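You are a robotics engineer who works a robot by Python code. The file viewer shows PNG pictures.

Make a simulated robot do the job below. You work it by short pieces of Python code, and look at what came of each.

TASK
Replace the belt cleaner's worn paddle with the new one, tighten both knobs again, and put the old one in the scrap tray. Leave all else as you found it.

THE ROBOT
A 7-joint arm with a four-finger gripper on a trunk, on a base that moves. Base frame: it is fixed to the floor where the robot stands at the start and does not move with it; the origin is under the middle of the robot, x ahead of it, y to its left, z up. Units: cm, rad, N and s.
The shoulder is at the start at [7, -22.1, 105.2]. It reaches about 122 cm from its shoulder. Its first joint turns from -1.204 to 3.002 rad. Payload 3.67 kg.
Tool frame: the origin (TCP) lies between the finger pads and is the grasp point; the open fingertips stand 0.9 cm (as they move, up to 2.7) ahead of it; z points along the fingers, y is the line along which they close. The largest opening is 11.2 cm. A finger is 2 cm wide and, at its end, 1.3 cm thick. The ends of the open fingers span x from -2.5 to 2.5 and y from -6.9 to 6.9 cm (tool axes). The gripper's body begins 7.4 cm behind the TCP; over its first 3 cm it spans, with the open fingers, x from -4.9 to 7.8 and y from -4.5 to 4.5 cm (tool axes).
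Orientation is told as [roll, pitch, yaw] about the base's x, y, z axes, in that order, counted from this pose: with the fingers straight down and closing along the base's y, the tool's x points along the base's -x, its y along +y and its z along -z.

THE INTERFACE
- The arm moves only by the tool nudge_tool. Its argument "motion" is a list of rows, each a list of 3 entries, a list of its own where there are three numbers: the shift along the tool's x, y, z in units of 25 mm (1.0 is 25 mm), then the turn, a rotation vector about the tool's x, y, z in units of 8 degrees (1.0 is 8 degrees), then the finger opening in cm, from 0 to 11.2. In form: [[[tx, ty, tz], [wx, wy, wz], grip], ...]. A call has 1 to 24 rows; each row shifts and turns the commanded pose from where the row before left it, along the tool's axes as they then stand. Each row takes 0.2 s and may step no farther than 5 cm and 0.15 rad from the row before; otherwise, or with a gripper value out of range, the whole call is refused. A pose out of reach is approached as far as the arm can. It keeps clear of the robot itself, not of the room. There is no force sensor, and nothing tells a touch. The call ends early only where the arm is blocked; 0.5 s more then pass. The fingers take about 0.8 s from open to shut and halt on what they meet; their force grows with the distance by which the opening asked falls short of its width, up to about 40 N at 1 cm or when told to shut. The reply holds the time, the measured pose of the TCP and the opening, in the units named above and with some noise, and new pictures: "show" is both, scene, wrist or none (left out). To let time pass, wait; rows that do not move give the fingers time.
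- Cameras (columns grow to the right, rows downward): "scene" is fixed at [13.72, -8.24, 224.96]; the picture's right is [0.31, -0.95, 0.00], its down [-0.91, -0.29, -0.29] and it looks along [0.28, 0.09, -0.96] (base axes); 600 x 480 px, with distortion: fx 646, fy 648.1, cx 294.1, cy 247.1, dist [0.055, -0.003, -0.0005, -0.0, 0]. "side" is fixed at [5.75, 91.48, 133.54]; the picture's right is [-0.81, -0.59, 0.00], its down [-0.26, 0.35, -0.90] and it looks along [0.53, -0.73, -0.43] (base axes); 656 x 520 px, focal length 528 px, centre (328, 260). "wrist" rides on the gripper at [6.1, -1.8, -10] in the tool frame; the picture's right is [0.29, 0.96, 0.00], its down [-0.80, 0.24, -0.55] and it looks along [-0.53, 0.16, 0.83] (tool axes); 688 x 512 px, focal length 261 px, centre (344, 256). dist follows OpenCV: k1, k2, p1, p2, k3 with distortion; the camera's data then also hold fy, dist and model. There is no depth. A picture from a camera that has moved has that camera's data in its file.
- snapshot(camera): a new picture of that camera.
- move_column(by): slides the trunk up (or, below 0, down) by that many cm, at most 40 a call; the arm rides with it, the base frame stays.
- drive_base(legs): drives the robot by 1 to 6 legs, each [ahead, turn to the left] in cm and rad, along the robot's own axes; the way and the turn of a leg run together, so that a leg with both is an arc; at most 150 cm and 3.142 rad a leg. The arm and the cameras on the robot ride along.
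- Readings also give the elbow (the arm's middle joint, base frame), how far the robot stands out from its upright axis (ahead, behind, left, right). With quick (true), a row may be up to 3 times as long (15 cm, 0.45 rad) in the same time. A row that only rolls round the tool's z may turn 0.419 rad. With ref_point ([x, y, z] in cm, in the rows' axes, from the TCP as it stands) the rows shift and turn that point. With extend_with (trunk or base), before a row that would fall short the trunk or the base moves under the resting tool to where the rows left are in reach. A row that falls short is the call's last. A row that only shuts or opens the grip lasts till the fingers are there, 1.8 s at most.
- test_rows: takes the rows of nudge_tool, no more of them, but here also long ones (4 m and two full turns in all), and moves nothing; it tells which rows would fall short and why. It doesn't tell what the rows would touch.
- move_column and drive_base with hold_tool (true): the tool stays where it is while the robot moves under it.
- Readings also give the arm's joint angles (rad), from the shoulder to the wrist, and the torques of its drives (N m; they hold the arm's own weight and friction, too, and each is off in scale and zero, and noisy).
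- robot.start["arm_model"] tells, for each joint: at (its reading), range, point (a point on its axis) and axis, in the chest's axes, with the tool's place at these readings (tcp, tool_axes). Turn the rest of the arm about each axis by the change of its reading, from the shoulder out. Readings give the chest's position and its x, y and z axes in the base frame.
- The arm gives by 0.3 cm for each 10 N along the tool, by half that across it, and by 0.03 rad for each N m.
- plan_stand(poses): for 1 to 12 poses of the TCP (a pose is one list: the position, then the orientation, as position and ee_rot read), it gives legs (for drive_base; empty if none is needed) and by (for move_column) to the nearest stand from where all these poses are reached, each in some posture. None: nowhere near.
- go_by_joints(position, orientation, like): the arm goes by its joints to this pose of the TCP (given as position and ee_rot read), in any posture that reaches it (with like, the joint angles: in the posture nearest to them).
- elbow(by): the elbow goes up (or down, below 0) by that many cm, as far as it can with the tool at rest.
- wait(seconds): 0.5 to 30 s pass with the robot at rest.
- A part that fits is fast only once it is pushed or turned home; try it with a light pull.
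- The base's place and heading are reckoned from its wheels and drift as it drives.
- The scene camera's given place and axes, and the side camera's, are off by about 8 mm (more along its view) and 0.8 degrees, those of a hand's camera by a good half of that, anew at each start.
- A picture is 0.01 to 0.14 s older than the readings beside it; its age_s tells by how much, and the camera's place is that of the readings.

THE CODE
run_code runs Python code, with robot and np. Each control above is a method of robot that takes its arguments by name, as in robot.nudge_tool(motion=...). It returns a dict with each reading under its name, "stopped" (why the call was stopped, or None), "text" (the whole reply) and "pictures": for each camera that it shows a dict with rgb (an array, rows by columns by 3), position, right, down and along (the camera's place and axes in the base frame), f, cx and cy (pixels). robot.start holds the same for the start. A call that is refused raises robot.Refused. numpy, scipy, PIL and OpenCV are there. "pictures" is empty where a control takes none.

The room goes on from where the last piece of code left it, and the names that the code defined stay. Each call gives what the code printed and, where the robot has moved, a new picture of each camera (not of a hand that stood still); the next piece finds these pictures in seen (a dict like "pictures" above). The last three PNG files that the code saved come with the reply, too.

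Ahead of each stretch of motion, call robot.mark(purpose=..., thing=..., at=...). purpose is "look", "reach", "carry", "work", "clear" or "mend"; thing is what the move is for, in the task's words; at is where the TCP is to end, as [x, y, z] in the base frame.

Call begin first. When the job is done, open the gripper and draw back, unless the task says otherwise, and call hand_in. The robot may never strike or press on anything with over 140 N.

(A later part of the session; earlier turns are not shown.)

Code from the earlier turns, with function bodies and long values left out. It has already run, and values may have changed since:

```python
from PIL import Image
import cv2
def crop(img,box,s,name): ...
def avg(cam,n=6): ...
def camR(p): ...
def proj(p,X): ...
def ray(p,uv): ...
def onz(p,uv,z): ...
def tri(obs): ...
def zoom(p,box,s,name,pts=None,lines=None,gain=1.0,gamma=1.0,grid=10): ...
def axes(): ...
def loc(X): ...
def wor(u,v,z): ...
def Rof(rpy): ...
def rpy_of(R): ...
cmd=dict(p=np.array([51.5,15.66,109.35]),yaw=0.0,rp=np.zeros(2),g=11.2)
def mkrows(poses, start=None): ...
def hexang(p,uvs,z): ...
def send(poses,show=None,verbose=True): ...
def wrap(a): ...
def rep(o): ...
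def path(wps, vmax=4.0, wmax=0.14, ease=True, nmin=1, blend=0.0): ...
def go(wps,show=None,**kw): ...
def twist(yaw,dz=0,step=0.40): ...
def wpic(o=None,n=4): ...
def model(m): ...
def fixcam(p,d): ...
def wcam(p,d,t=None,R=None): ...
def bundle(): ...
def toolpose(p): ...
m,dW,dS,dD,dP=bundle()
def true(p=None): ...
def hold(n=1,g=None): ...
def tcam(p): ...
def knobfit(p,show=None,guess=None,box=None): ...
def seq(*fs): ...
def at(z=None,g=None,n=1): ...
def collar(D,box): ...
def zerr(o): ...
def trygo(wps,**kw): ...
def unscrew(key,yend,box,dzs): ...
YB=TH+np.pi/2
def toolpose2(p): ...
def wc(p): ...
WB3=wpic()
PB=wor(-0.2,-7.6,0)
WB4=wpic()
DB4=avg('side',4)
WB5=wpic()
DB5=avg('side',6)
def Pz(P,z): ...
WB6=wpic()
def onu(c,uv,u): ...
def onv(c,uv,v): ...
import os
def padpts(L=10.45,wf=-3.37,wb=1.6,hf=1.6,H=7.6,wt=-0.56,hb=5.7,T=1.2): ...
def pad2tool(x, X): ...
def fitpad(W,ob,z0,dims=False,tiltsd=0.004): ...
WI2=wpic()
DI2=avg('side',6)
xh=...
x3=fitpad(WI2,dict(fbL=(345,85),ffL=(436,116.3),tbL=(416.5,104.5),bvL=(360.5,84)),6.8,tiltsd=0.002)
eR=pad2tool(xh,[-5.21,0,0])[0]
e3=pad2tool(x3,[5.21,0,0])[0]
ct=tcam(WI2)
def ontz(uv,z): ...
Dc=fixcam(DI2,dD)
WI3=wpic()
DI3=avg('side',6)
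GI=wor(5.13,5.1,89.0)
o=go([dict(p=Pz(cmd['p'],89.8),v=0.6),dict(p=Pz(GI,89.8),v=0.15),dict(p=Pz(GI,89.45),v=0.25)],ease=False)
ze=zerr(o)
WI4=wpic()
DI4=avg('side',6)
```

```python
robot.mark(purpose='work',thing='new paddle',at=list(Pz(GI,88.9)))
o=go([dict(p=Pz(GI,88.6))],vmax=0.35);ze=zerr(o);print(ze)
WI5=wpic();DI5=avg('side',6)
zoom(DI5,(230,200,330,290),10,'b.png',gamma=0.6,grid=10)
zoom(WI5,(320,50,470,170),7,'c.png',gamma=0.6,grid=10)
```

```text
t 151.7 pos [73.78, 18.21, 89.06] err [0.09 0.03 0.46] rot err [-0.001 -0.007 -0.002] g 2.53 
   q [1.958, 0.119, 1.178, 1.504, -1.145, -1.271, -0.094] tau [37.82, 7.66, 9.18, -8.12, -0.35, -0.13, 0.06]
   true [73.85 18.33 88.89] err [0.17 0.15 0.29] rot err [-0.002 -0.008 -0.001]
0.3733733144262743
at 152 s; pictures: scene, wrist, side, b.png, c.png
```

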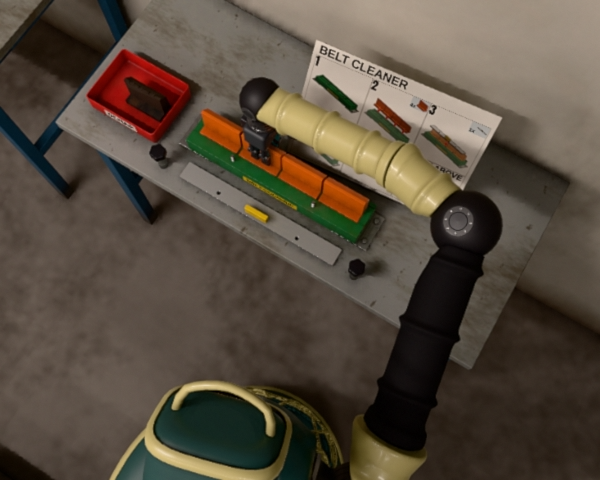

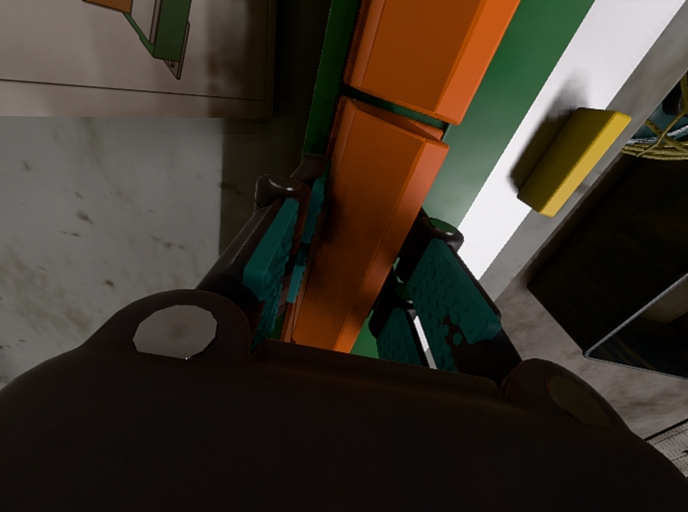

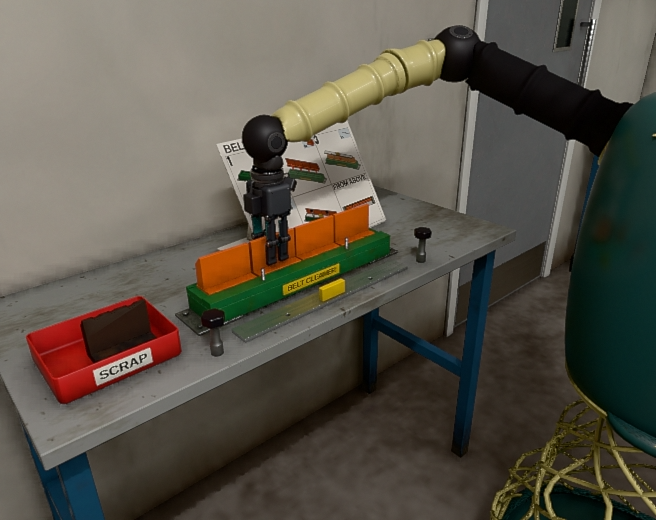

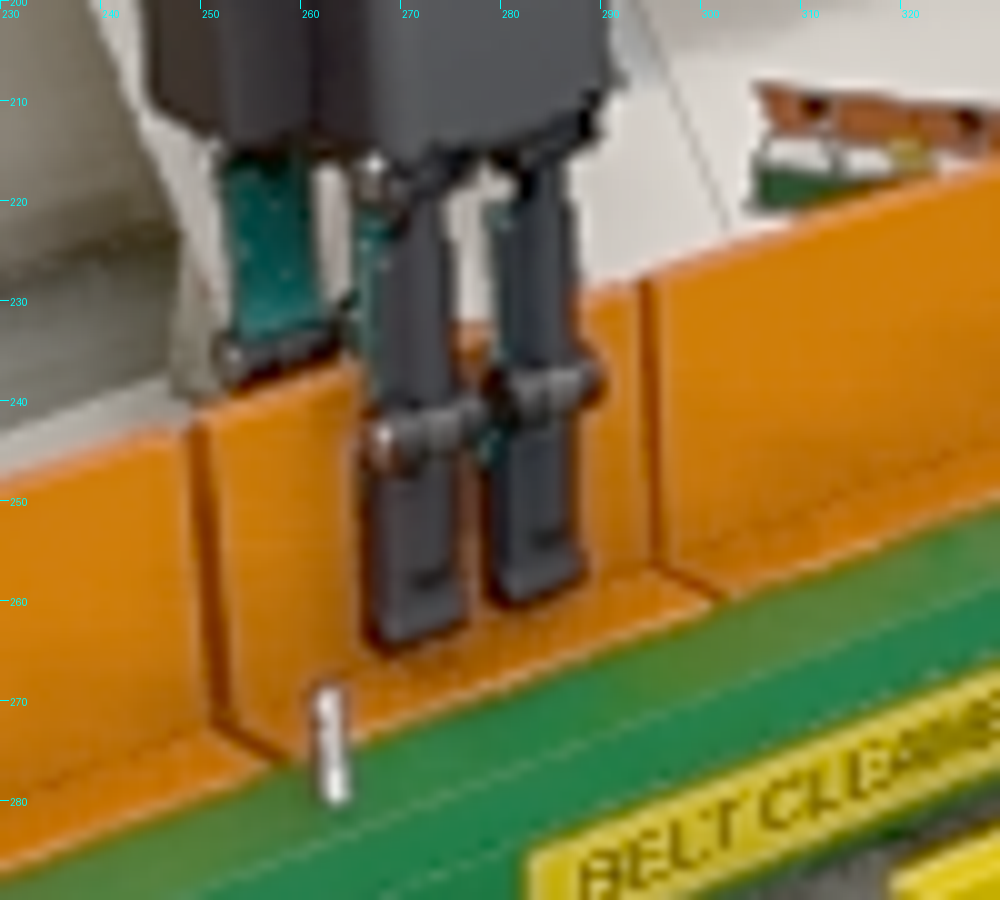

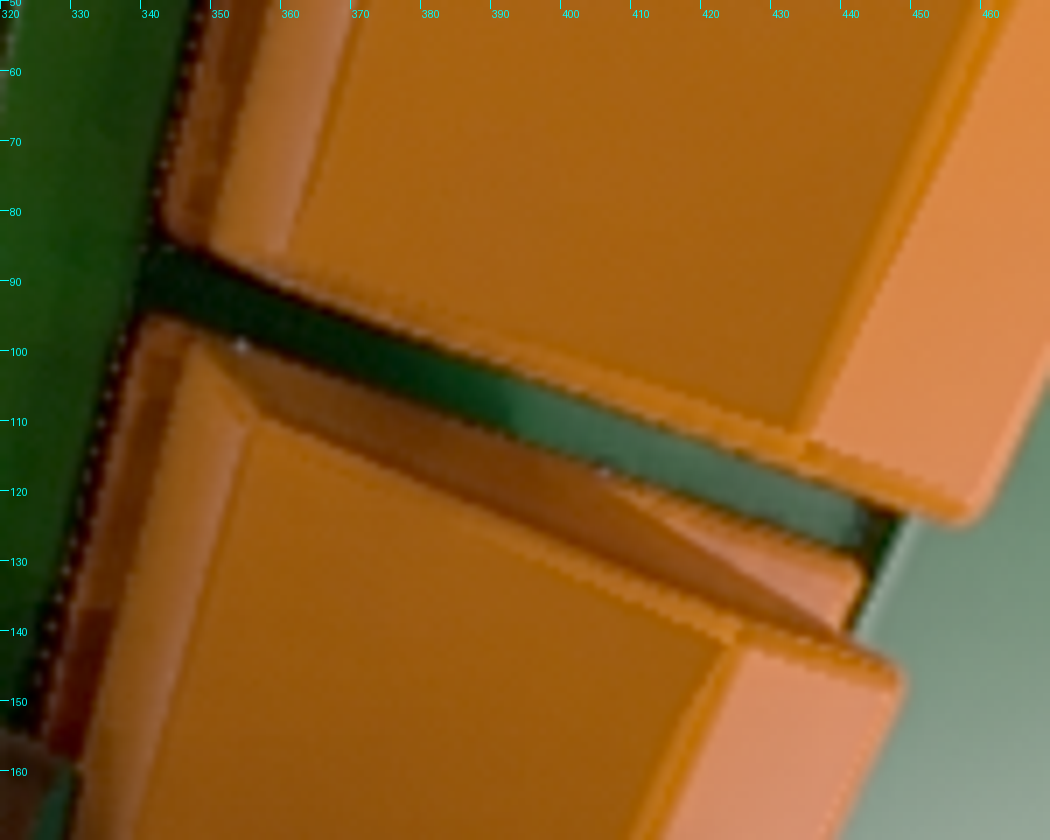

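```python
robot.mark(purpose='clear',thing='new paddle',at=list(Pz(GI,95.5)))
o=send(seq(lambda:at(z=88.95,g=2.65),lambda:at(g=3.9)),verbose=False)
robot.mark(purpose='reach',thing='clamp bar',at=list(Pz(PB,84.1)))
o=go([dict(p=Pz(GI,96.3),v=2.2),dict(p=wor(2,-3,96.3),g=3.0),dict(p=Pz(PB,92),g=2.6),dict(p=Pz(PB,87.3),v=2.2)],vmax=3.2,blend=0.5);t,e=true();print(loc(t),loc(o['position']))
WC1=wpic();DC1=avg('side',6);SC1=avg('scene',6)
zoom(WC1,(200,0,500,350),3,'a.png',gamma=0.7,grid=10)
zoom(DC1,(190,195,440,370),4.4,'b.png',gamma=0.8,grid=10)
```

```text
t 155.5 pos [60.27, 16.02, 87.25] err [ 0.16  0.15 -0.05] rot err [-0.004  0.001 -0.003] g 2.65 
   q [2.044, 0.18, 1.155, 1.864, -1.187, -1.159, 0.166] tau [36.28, 5.85, 12.85, -8.93, 0.02, 0.25, -0.08]
   true [60.4  16.09 87.22] err [ 0.29  0.23 -0.08] rot err [-0.005  0.002 -0.004]
[ 0.088 -7.371 87.217] [-0.014 -7.48  87.25 ]
at 156 s; pictures: scene, wrist, side, a.png, b.png
```

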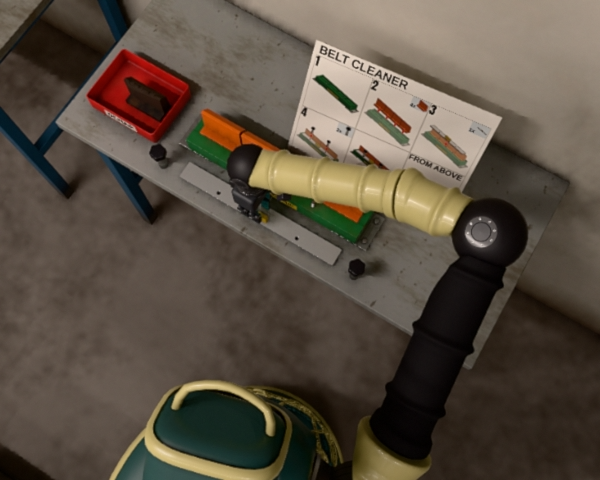

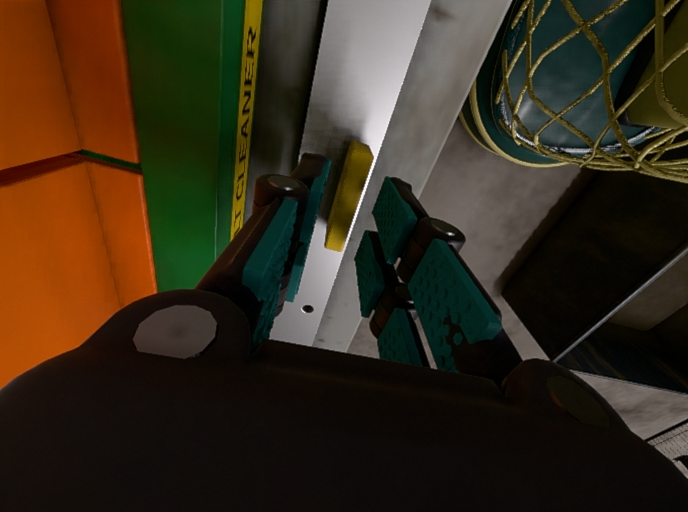

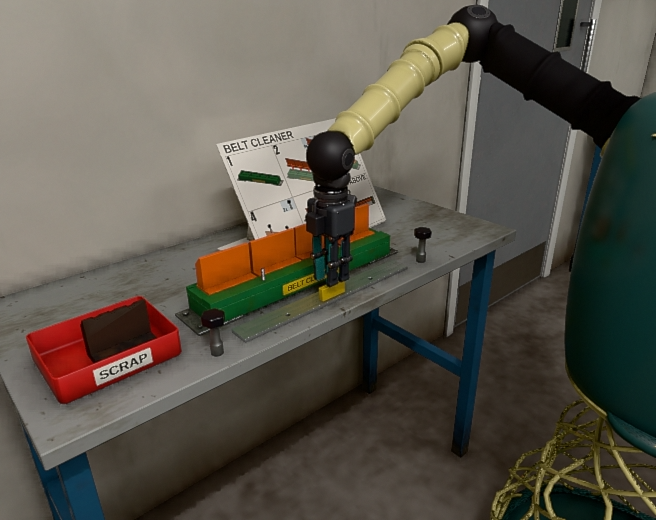

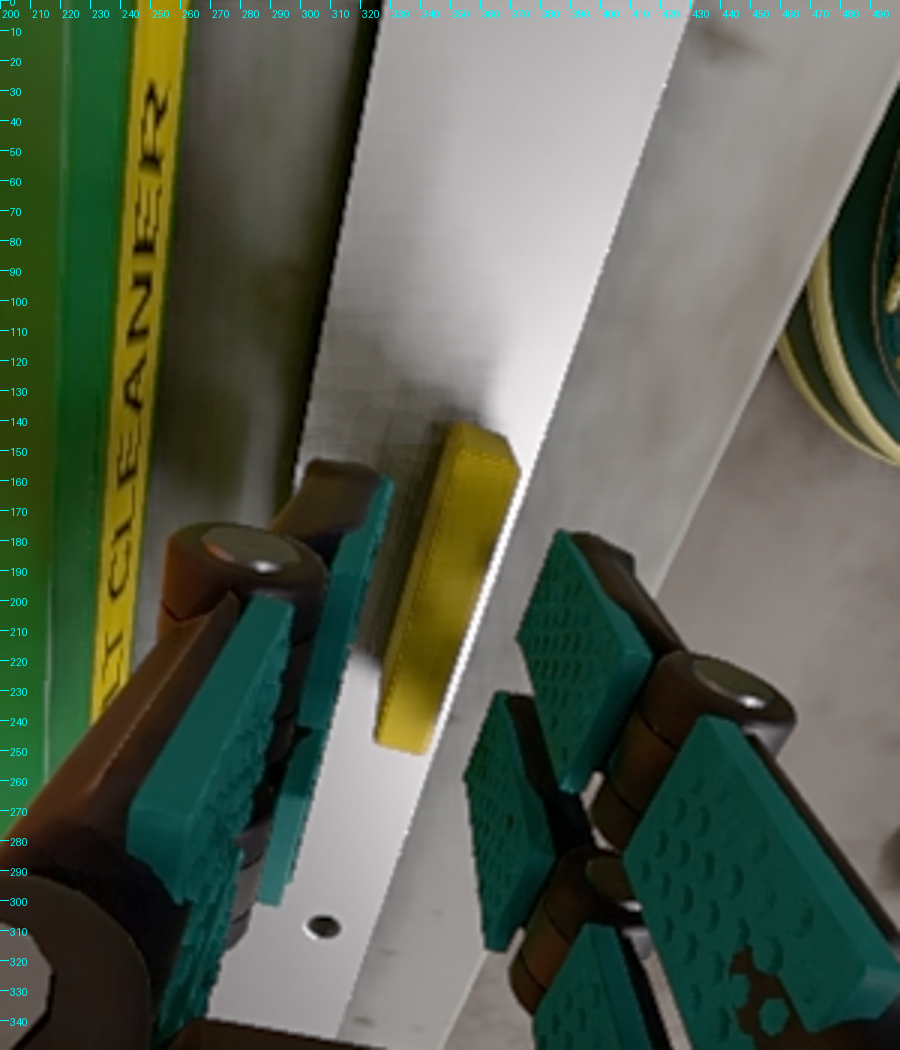

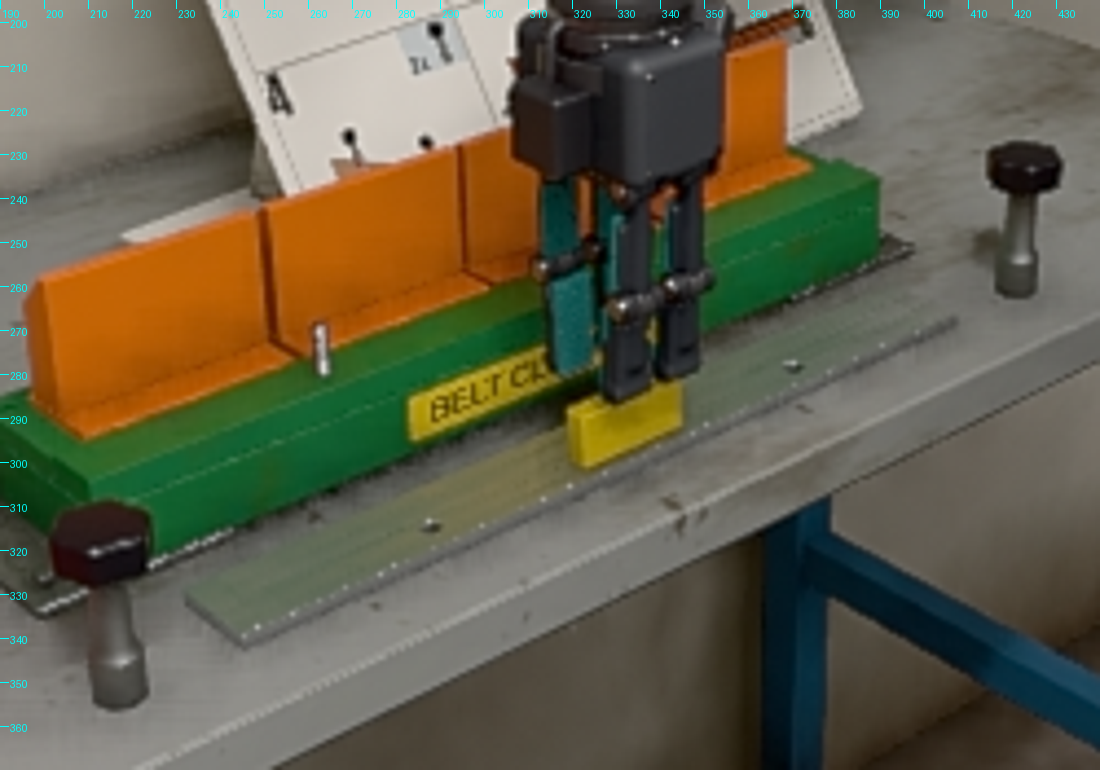

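```python
ct=tcam(WB6)
ref=np.array([ontz((300.3,337),3.45),ontz((377,174),0.8),ontz((339.5,282),0.8),ontz((442.5,2),3.45),ontz((315,2),3.45)])
dz=3.15
now=np.array([ontz((307.5,308.7),3.45+dz),ontz((373,157),0.8+dz),ontz((341.5,251.3),0.8+dz),ontz((430,2),3.45+dz),ontz((326,2),3.45+dz)])
print(ref,'\n',now-ref)
```

```text
[[-10.935  -0.219   3.45 ]
 [  2.905   0.524   0.8  ]
 [ -2.86    0.604   0.8  ]
 [  8.875   1.185   3.45 ]
 [  7.538  -3.326   3.45 ]] 
 [[-0.101  0.221  3.15 ]
 [-0.012  0.161  3.15 ]
 [-0.087  0.123  3.15 ]
 [ 0.661  0.129  3.15 ]
 [ 0.647  0.083  3.15 ]]
at 156 s; pictures: none, as the robot has not moved
```

```python
PB2=wor(-0.15,-7.7,0)
o=go([dict(p=Pz(PB2,84.1),g=2.2)],vmax=1.3);t,e=true();print(loc(t),loc(o['position']))
o=send(at(g=0));t,e=true();print(loc(t),loc(o['position']))
WC2=wpic()
def side2(A,B,box,s,name,**kw):
    zoom(A,box,s,'t1.png',**kw);zoom(B,box,s,'t2.png',**kw);a,b=Image.open('t1.png'),Image.open('t2.png')
    im=Image.new('RGB',(a.width*2,a.height));im.paste(a,(0,0));im.paste(b,(a.width,0));os.remove('t1.png');os.remove('t2.png');im.save(name)
side2(WB6,WC2,(280,140,390,350),5,'a.png',gamma=0.7)
```

```text
t 156.7 pos [59.98, 16.07, 83.96] err [-0.04  0.13 -0.14] rot err [-0.002  0.002 -0.004] g 2.25 
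   q [2.009, 0.166, 1.127, 1.871, -1.23, -1.122, 0.19] tau [36.88, 5.88, 11.76, -6.29, -0.13, 0.2, 0.09]
   true [60.1  16.18 83.85] err [ 0.07  0.24 -0.25] rot err [-0.001  0.003 -0.004]
[ 0.102 -7.682 83.851] [-0.031 -7.774 83.96 ]
t 157.3 pos [60.06, 15.96, 84.06] err [ 0.04  0.02 -0.04] rot err [-0.004  0.    -0.004] g 1.19 
   q [2.009, 0.166, 1.127, 1.871, -1.229, -1.124, 0.188] tau [35.48, 5.51, 10.39, -6.12, 0.05, 0.11, 0.12]
   true [60.22 16.15 83.9 ] err [ 0.19  0.21 -0.2 ] rot err [-0.003  0.002 -0.004]
[ 0.097 -7.562 83.904] [-0.12  -7.671 84.06 ]
at 157 s; pictures: scene, wrist, side, a.png
```

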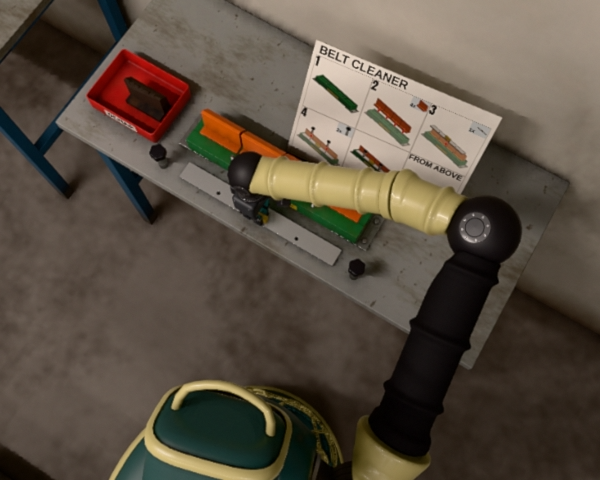

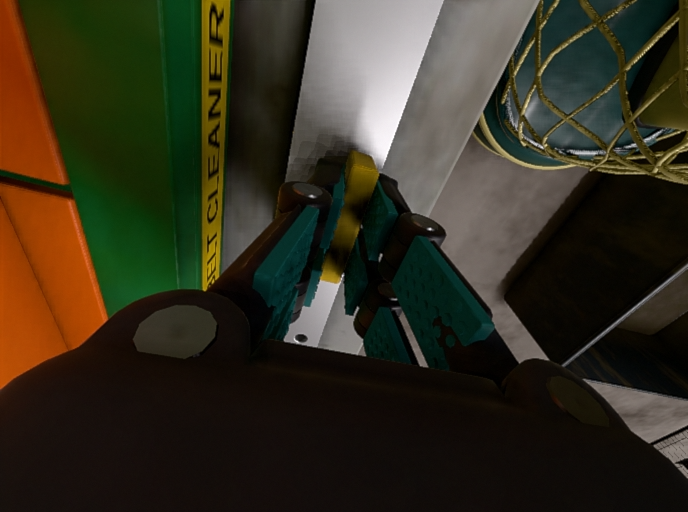

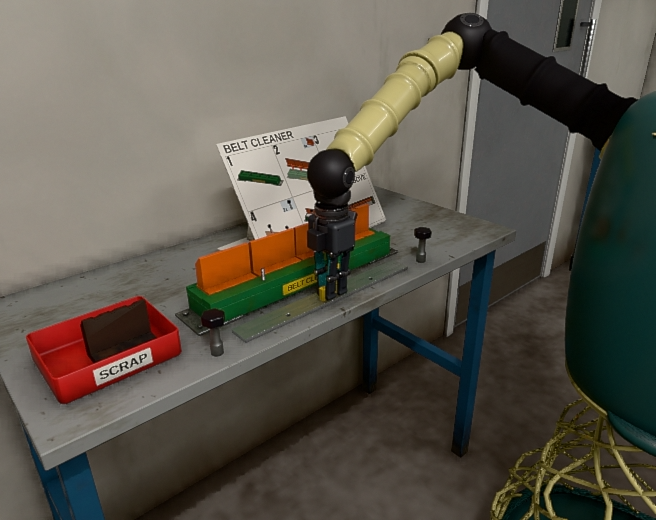

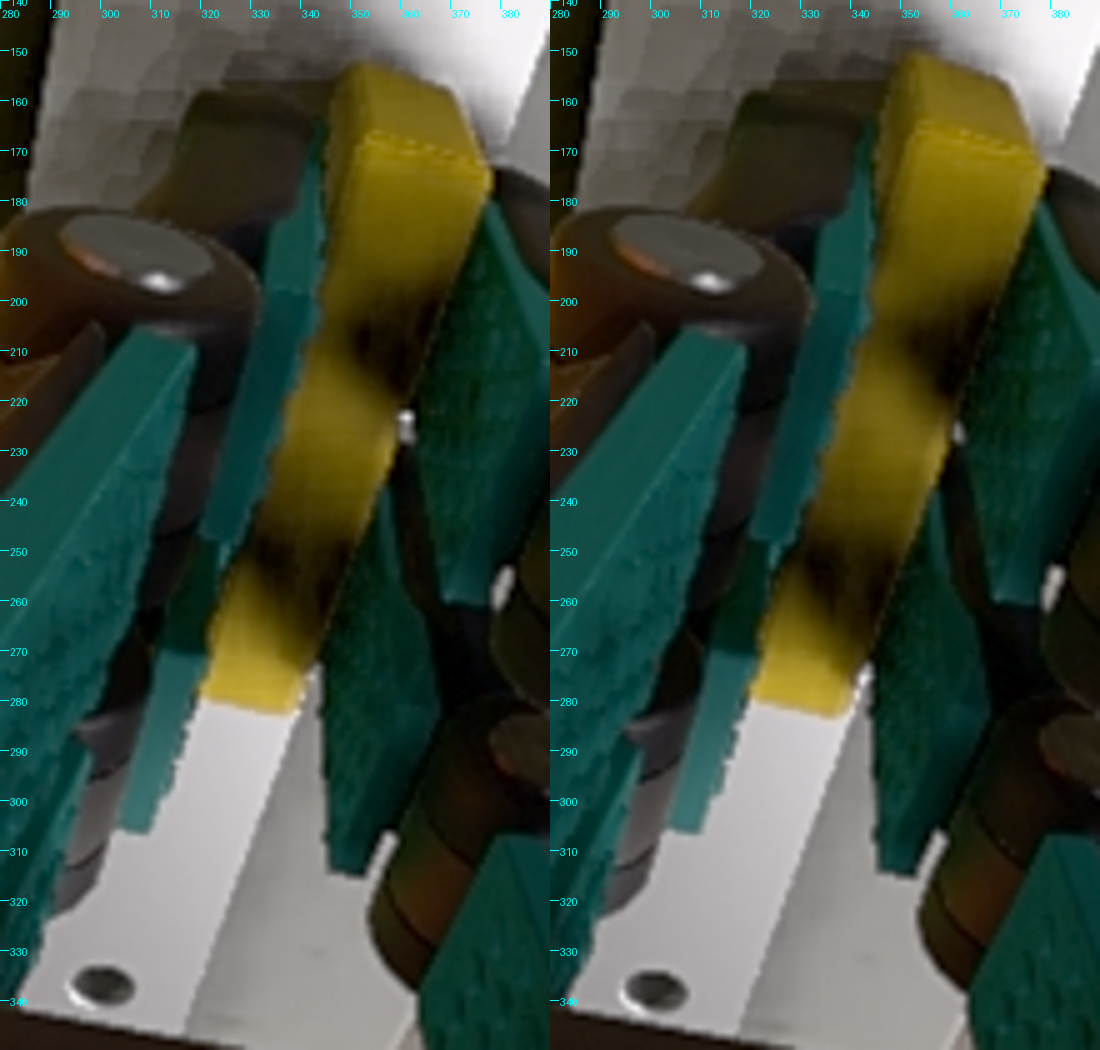

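```python
GB2=wor(-0.12,-0.15,89.7)
robot.mark(purpose='carry',thing='clamp bar',at=list(GB2))
o=go([dict(p=Pz(PB2,90.5)),dict(p=wor(-0.15,-6.6,93.4)),dict(p=Pz(GB2,93.7)),dict(p=Pz(GB2,92.7),v=1.0)],vmax=2.2,blend=0.4);t,e=true();print(loc(t),loc(o['position']))
WC3=wpic();DC3=avg('side',8);SC3=avg('scene',8)
side2(WB5,WC3,(200,140,390,350),3,'a.png',gamma=0.7)
side2(DB5,DC3,(245,245,285,290),13,'b.png',gamma=0.8,grid=5)
side2(DB5,DC3,(328,215,368,260),13,'c.png',gamma=0.8,grid=5)
```

```text
t 159.6 pos [67.55, 14.16, 92.55] err [ 0.16 -0.1  -0.15] rot err [-0.001  0.002 -0.004] g 1.19 
   q [2.044, 0.216, 1.194, 1.709, -1.131, -1.272, -0.002] tau [41.29, 5.76, 13.92, -10.89, -0.15, 0.32, 0.05]
   true [67.63 14.43 92.51] err [ 0.24  0.18 -0.19] rot err [-0.002  0.001 -0.003]
[ 0.107  0.044 92.509] [-0.176  0.032 92.55 ]
at 160 s; pictures: scene, wrist, side, a.png, b.png, c.png
```

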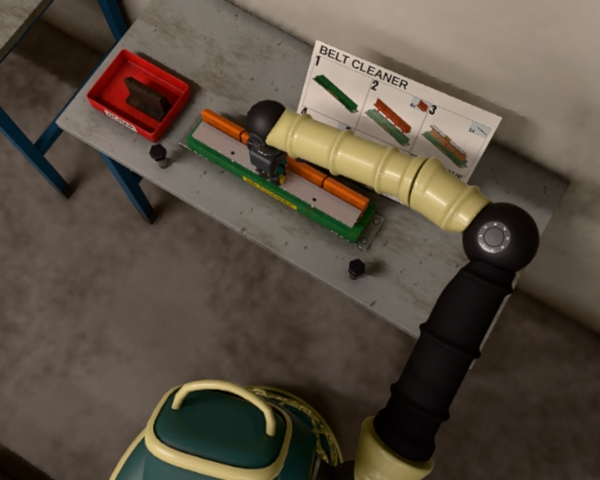

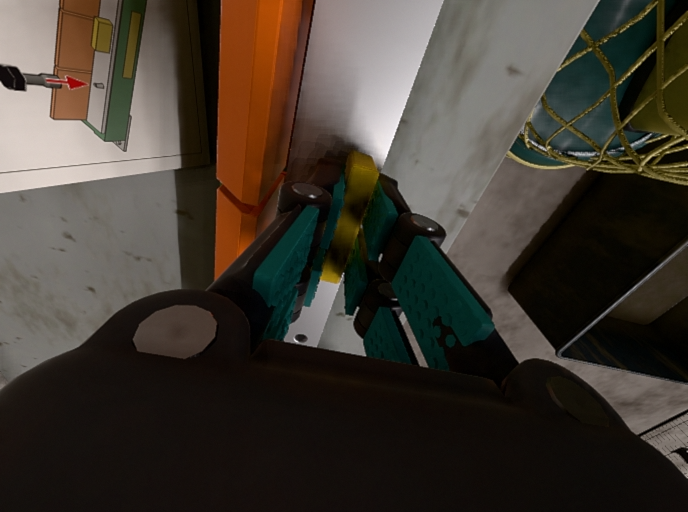

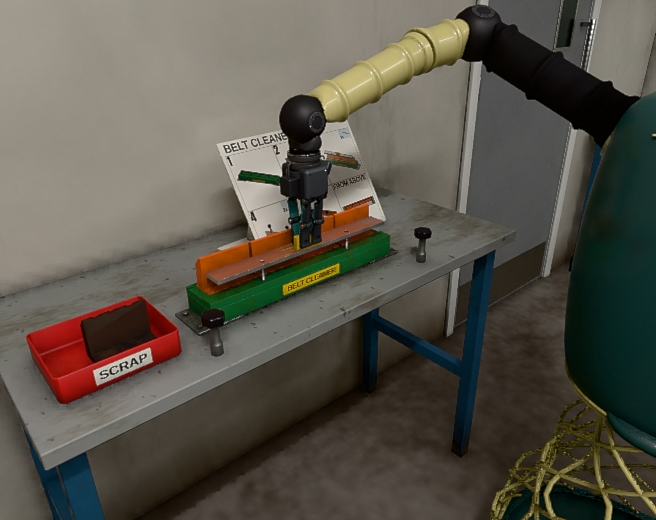

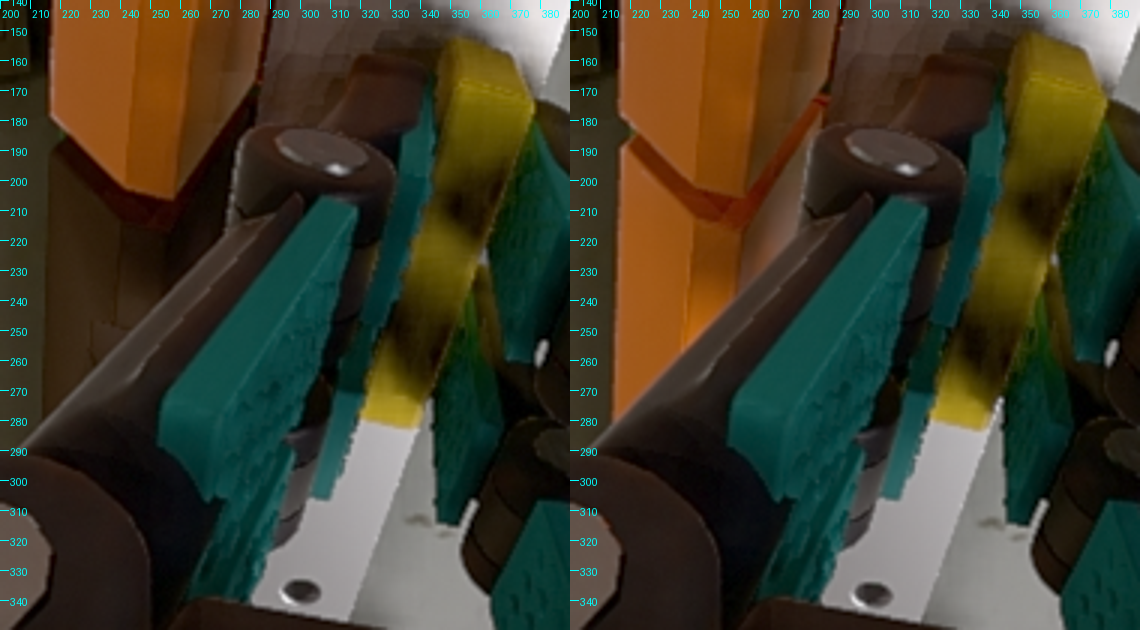

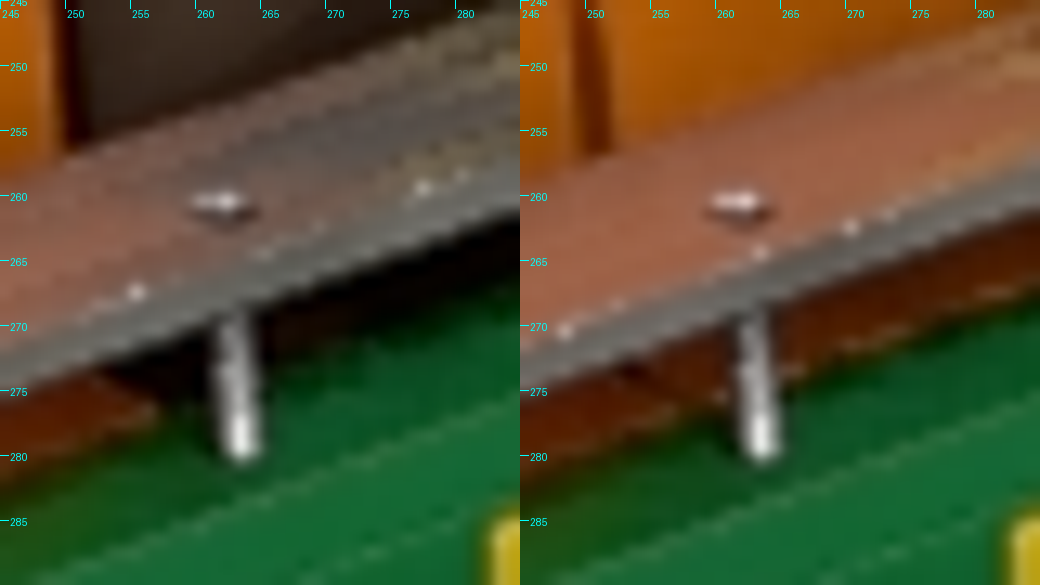

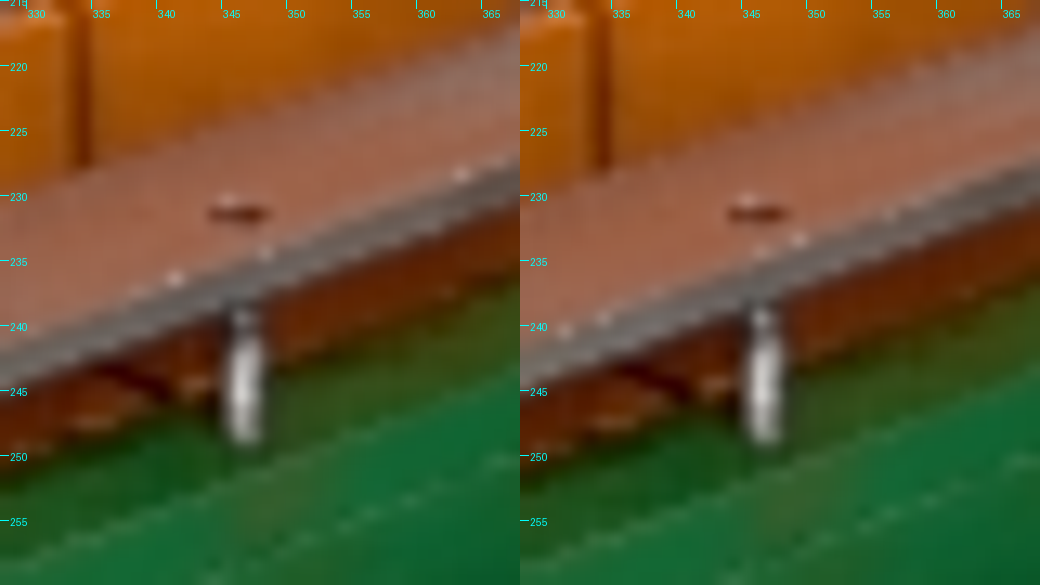

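```python
def edge(W,a,b,hw=3.5,n=25,ch=None):
    img=W['rgb'].astype(np.float32);a=np.array(a,float);b=np.array(b,float);d=(b-a)/np.linalg.norm(b-a);nn=np.array([-d[1],d[0]]);ts=np.arange(-hw,hw+.01,.25);out=[]
    for s in np.linspace(0,1,n):
        p=a+(b-a)*s;q=p+ts[:,None]*nn-0.5
        v=cv2.remap(img,q[None,:,0].astype(np.float32),q[None,:,1].astype(np.float32),cv2.INTER_LINEAR)[0]
        g=np.linalg.norm(np.gradient(v,axis=0),axis=1);w=np.clip(g-0.6*g.max(),0,None);out.append(p+nn*(w@ts)/w.sum())
    return np.array(out)
for nm,W,z,e1,cn in [('seated',WB3,89.82,((171.5,10),(178,185)),(227.5,235.5)),('WB5',WB5,92.7,((221.5,10),(217,172)),(257.5,206)),('now',WC3,92.53,((221.5,10),(217,172)),(258,205.3))]:
    E=edge(W,*e1,hw=5);X=np.array([ontz(p,z-89.85) for p in E]);k=np.polyfit(X[:,0],X[:,1],1)
    Eb=edge(W,(440,8),(386,160));zb=3.45 if nm!='now' else 3.35;Xb=np.array([ontz(p,zb) for p in Eb]);kb=np.polyfit(Xb[:,0],Xb[:,1],1)
    print(nm,'paddle bevel line',k,'bar edge',kb,'corner',ontz(cn,z-91.75),'rot',rpy_of(toolpose2(W)[1])-[0,0,YB])
zoom(WB3,(150,0,330,250),4,'a.png',gamma=0.6,pts=edge(WB3,(171.5,10),(178,185),hw=5))
zoom(WB4,(150,0,330,250),4,'b.png',gamma=0.6)
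```

```text
seated paddle bevel line [ 0.004 -6.69 ] bar edge [-0.     1.183] corner [ 0.171 -4.195 -1.93 ] rot [-0.005 -0.001  0.   ]
WB5 paddle bevel line [ 0.002 -6.404] bar edge [-0.001  1.185] corner [ 0.105 -3.951  0.95 ] rot [ 0.002 -0.002 -0.002]
now paddle bevel line [ 0.001 -6.357] bar edge [-0.003  1.218] corner [ 0.227 -3.898  0.78 ] rot [-0.001  0.002 -0.004]
at 160 s; pictures: a.png, b.png
```

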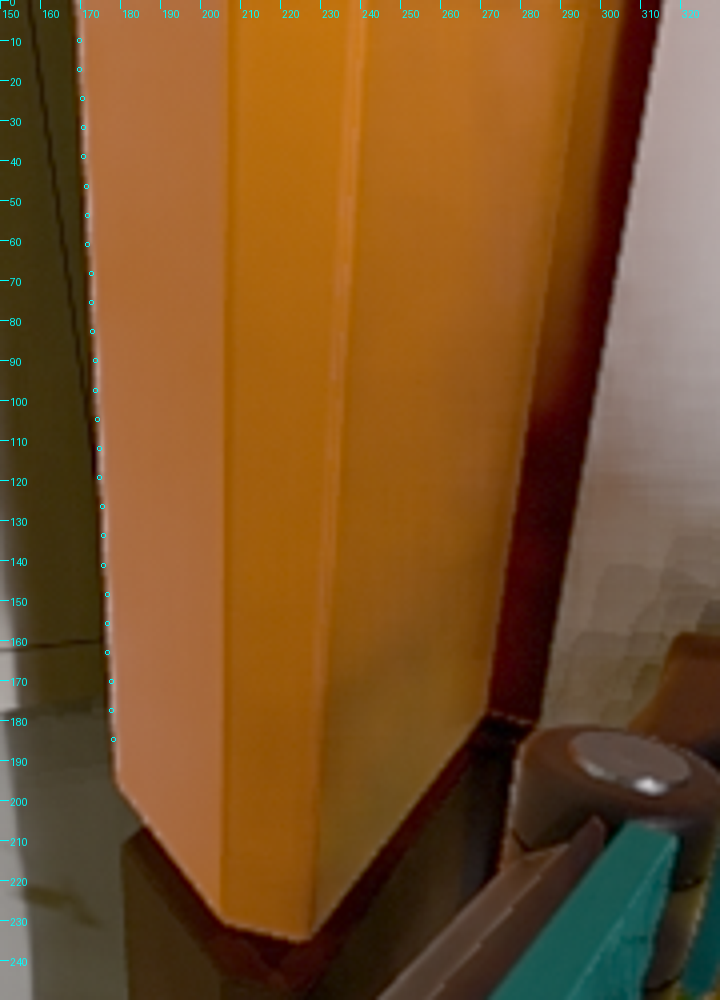

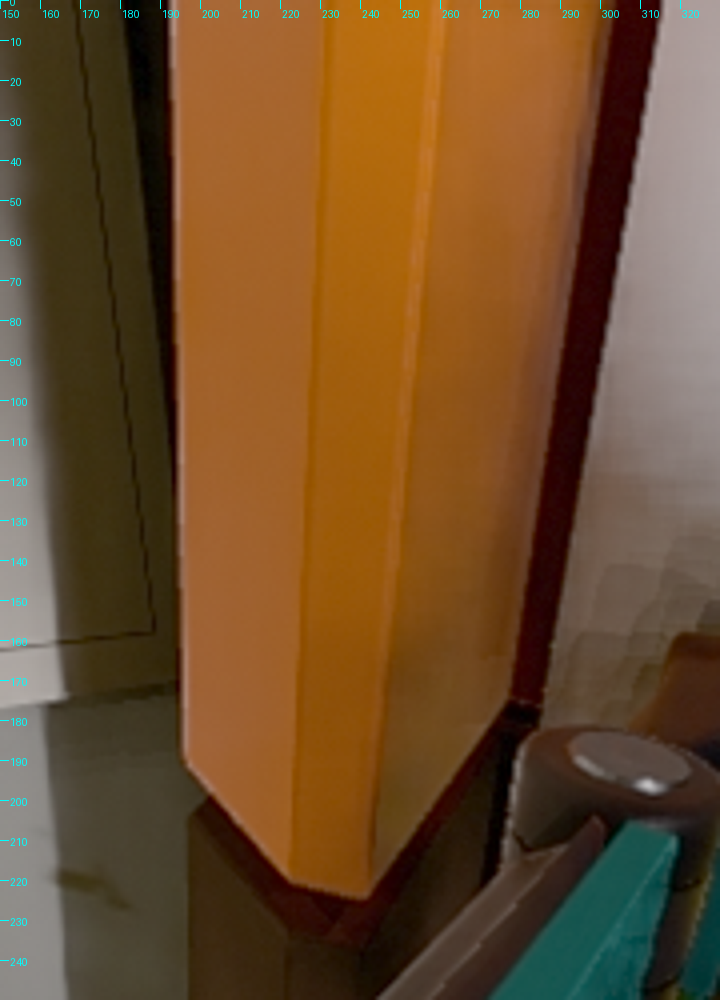

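```python
GB2=wor(-0.12,-0.4,89.7)
robot.mark(purpose='work',thing='clamp bar',at=list(GB2))
o=go([dict(p=Pz(GB2,92.4),v=0.3),dict(p=Pz(GB2,91.45))],vmax=0.35);ze=zerr(o);print(ze,loc(o['position']))
WC4=wpic();DC4=avg('side',8)
side2(WB4,WC4,(200,140,390,350),3,'a.png',gamma=0.7)
side2(DB4,DC4,(245,245,285,290),13,'b.png',gamma=0.8,grid=5)
side2(DB4,DC4,(328,215,368,260),13,'c.png',gamma=0.8,grid=5)
```

```text
t 161.0 pos [67.19, 14.27, 91.95] err [ 0.05 -0.04  0.5 ] rot err [-0.004  0.002 -0.004] g 1.19 
   q [2.044, 0.215, 1.185, 1.721, -1.136, -1.258, 0.007] tau [34.36, 4.26, 9.71, -7.25, -0.17, 0.89, 0.01]
   true [67.07 14.18 91.89] err [-0.08 -0.13  0.44] rot err [-0.004  0.002 -0.004]
0.4711471760337389 [-0.15  -0.343 91.95 ]
at 161 s; pictures: scene, wrist, side, a.png, b.png, c.png
```

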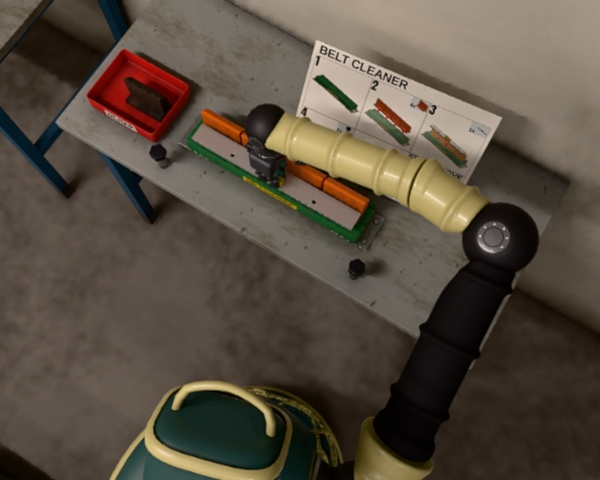

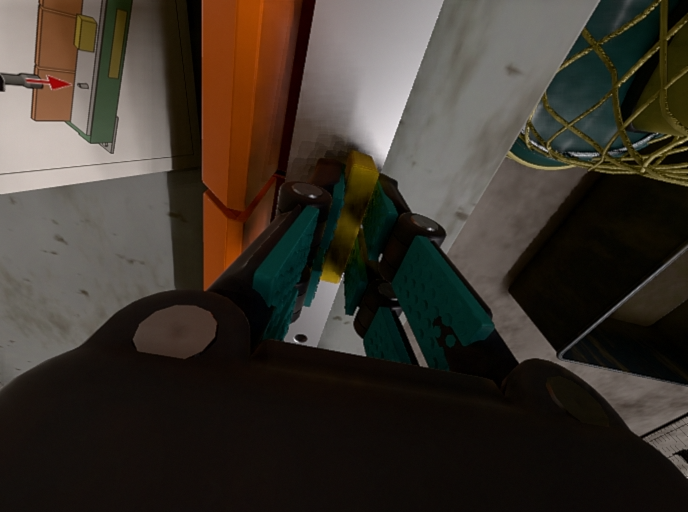

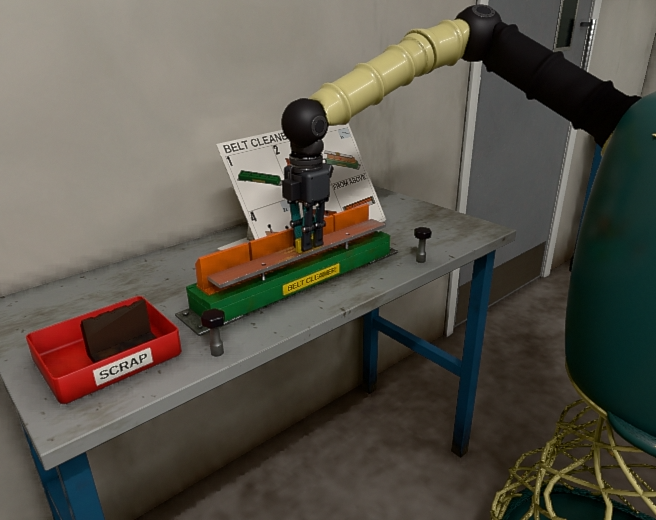

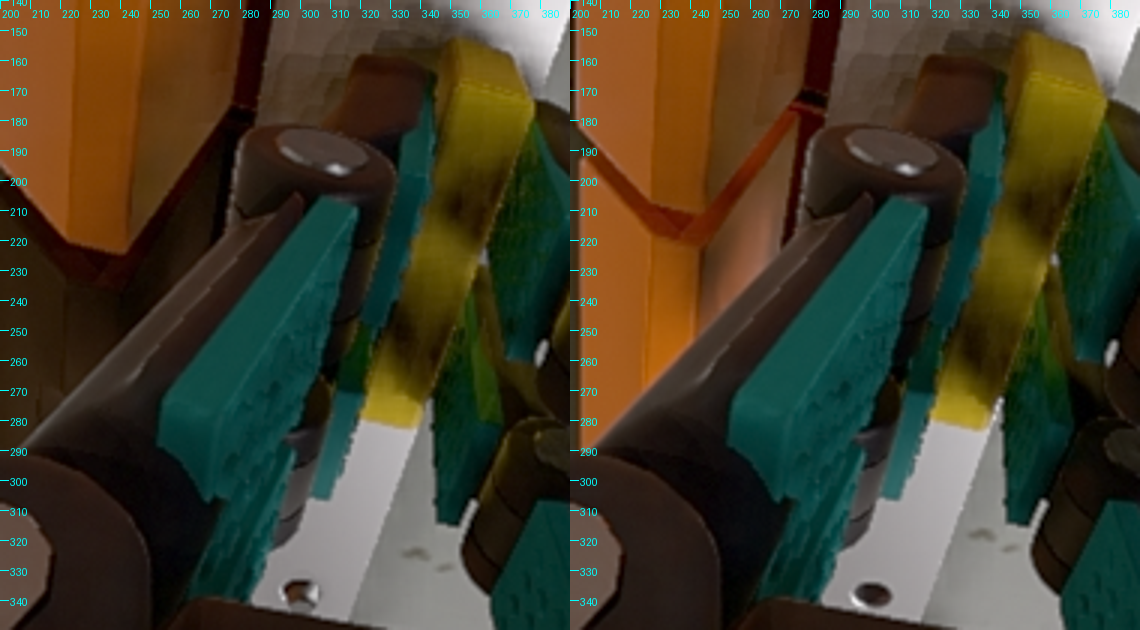

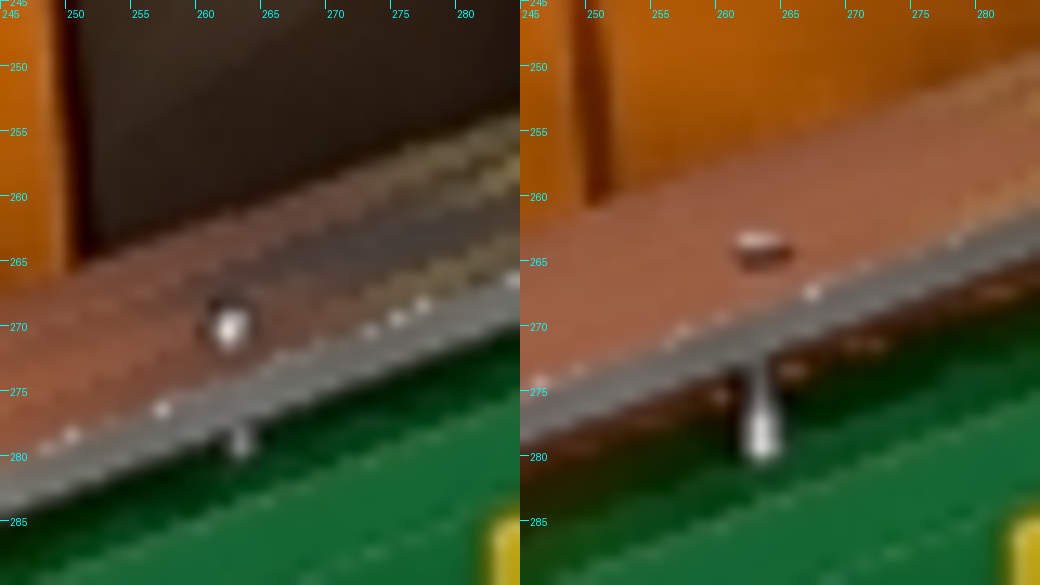

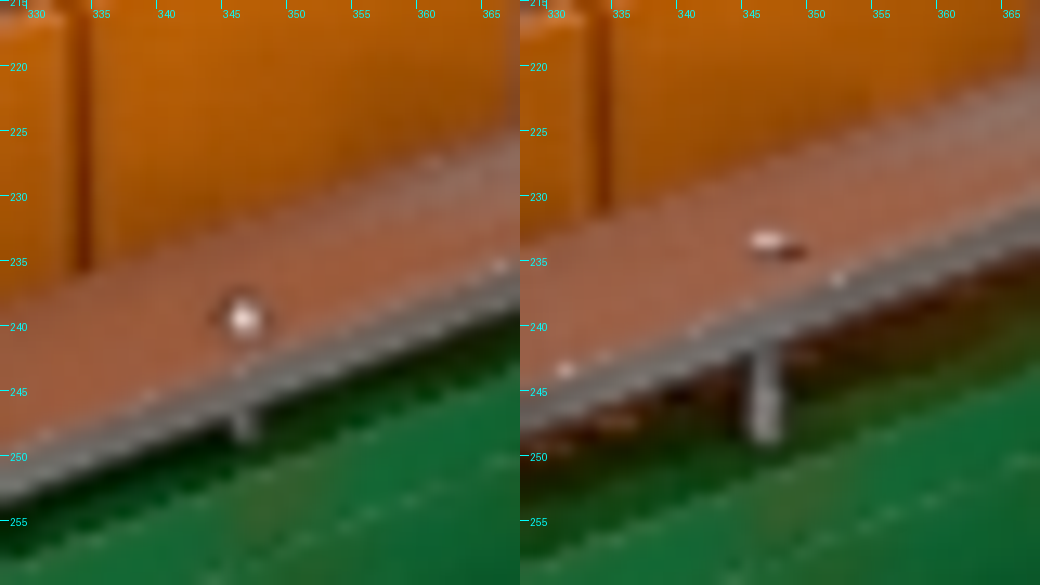

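```python
for nm,W,z,e1,cn in [('seated',WB3,89.82,((171.5,10),(178,185)),(227.5,235.5)),('WB4',WB4,90.83,((193,10),(195.5,180)),(242,225.5)),('now',WC4,91.92,((204,10),(202,172)),(244,212))]:
    E=edge(W,*e1,hw=5);X=np.array([ontz(p,z-89.85) for p in E]);k=np.polyfit(X[:,0],X[:,1],1)
    print(nm,'paddle bevel line',k,'corner',ontz(cn,z-91.75),'rot',rpy_of(toolpose2(W)[1])-[0,0,YB],loc(toolpose2(W)[0]))
zoom(WC4,(190,150,300,240),9,'a.png',gamma=0.6,grid=5)
SC4=avg('scene',10);Sc=fixcam(SC4,dS)
zoom(SC4,(220,140,330,215),10,'b.png',gamma=0.8,grid=10,pts=proj(Sc,[wor(s,0,88.55) for s in (11,-11)]))
```

```text
seated paddle bevel line [ 0.004 -6.69 ] corner [ 0.171 -4.195 -1.93 ] rot [-0.005 -0.001  0.   ] [ 0.039 -0.226 89.8  ]
WB4 paddle bevel line [-0.001 -6.508] corner [ 0.085 -4.023 -0.92 ] rot [ 0.003 -0.002 -0.002] [-0.102 -0.099 90.83 ]
now paddle bevel line [ 0.003 -6.742] corner [ 0.074 -4.284  0.17 ] rot [-0.004  0.002 -0.004] [-0.206 -0.394 91.921]
at 161 s; pictures: a.png, b.png
```

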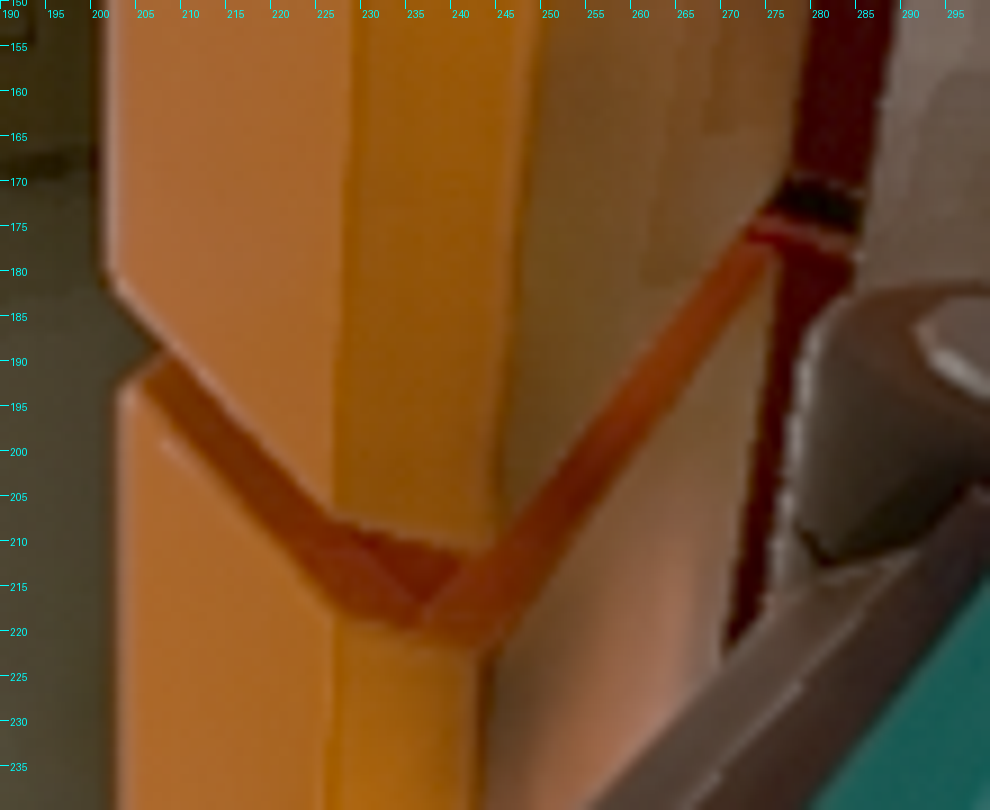

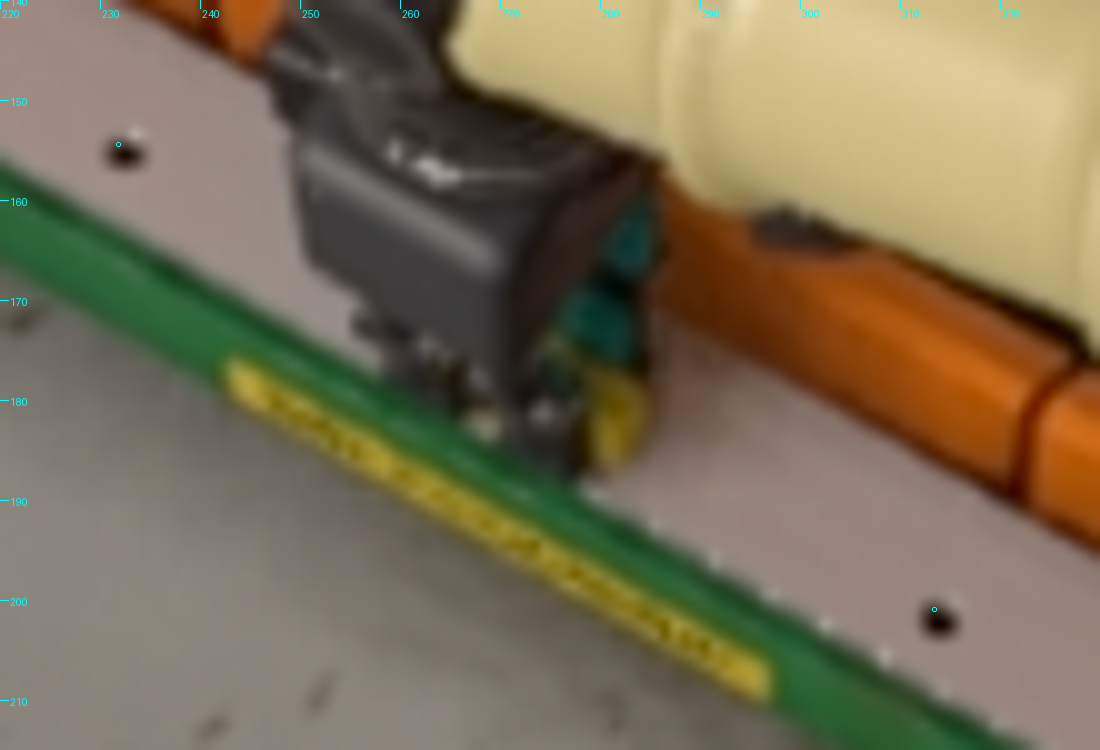

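```python
GB2=wor(0.04,-0.25,89.7)
o=go([dict(p=Pz(cmd['p'],91.95),v=0.5),dict(p=Pz(GB2,91.95),v=0.22),dict(p=Pz(GB2,91.3),v=0.3)],ease=False);ze=zerr(o);print(ze,loc(o['position']))
WC5=wpic();DC5=avg('side',8)
side2(WB4,WC5,(200,140,390,350),3,'a.png',gamma=0.7)
side2(DC4,DC5,(245,245,285,290),13,'b.png',gamma=0.8,grid=5)
side2(DC4,DC5,(328,215,368,260),13,'c.png',gamma=0.8,grid=5)
```

```text
t 162.5 pos [67.23, 14.46, 91.05] err [-0.09  0.03 -0.25] rot err [-0.001  0.002 -0.004] g 1.19 
   q [2.039, 0.208, 1.176, 1.717, -1.138, -1.248, 0.005] tau [41.64, 5.57, 13.17, -10.52, -0.14, -0.01, -0.09]
   true [67.33 14.57 91.12] err [ 0.01  0.14 -0.18] rot err [ 0.001  0.002 -0.004]
-0.21497877488504002 [ 0.044 -0.347 91.05 ]
at 162 s; pictures: scene, wrist, side, a.png, b.png, c.png
```

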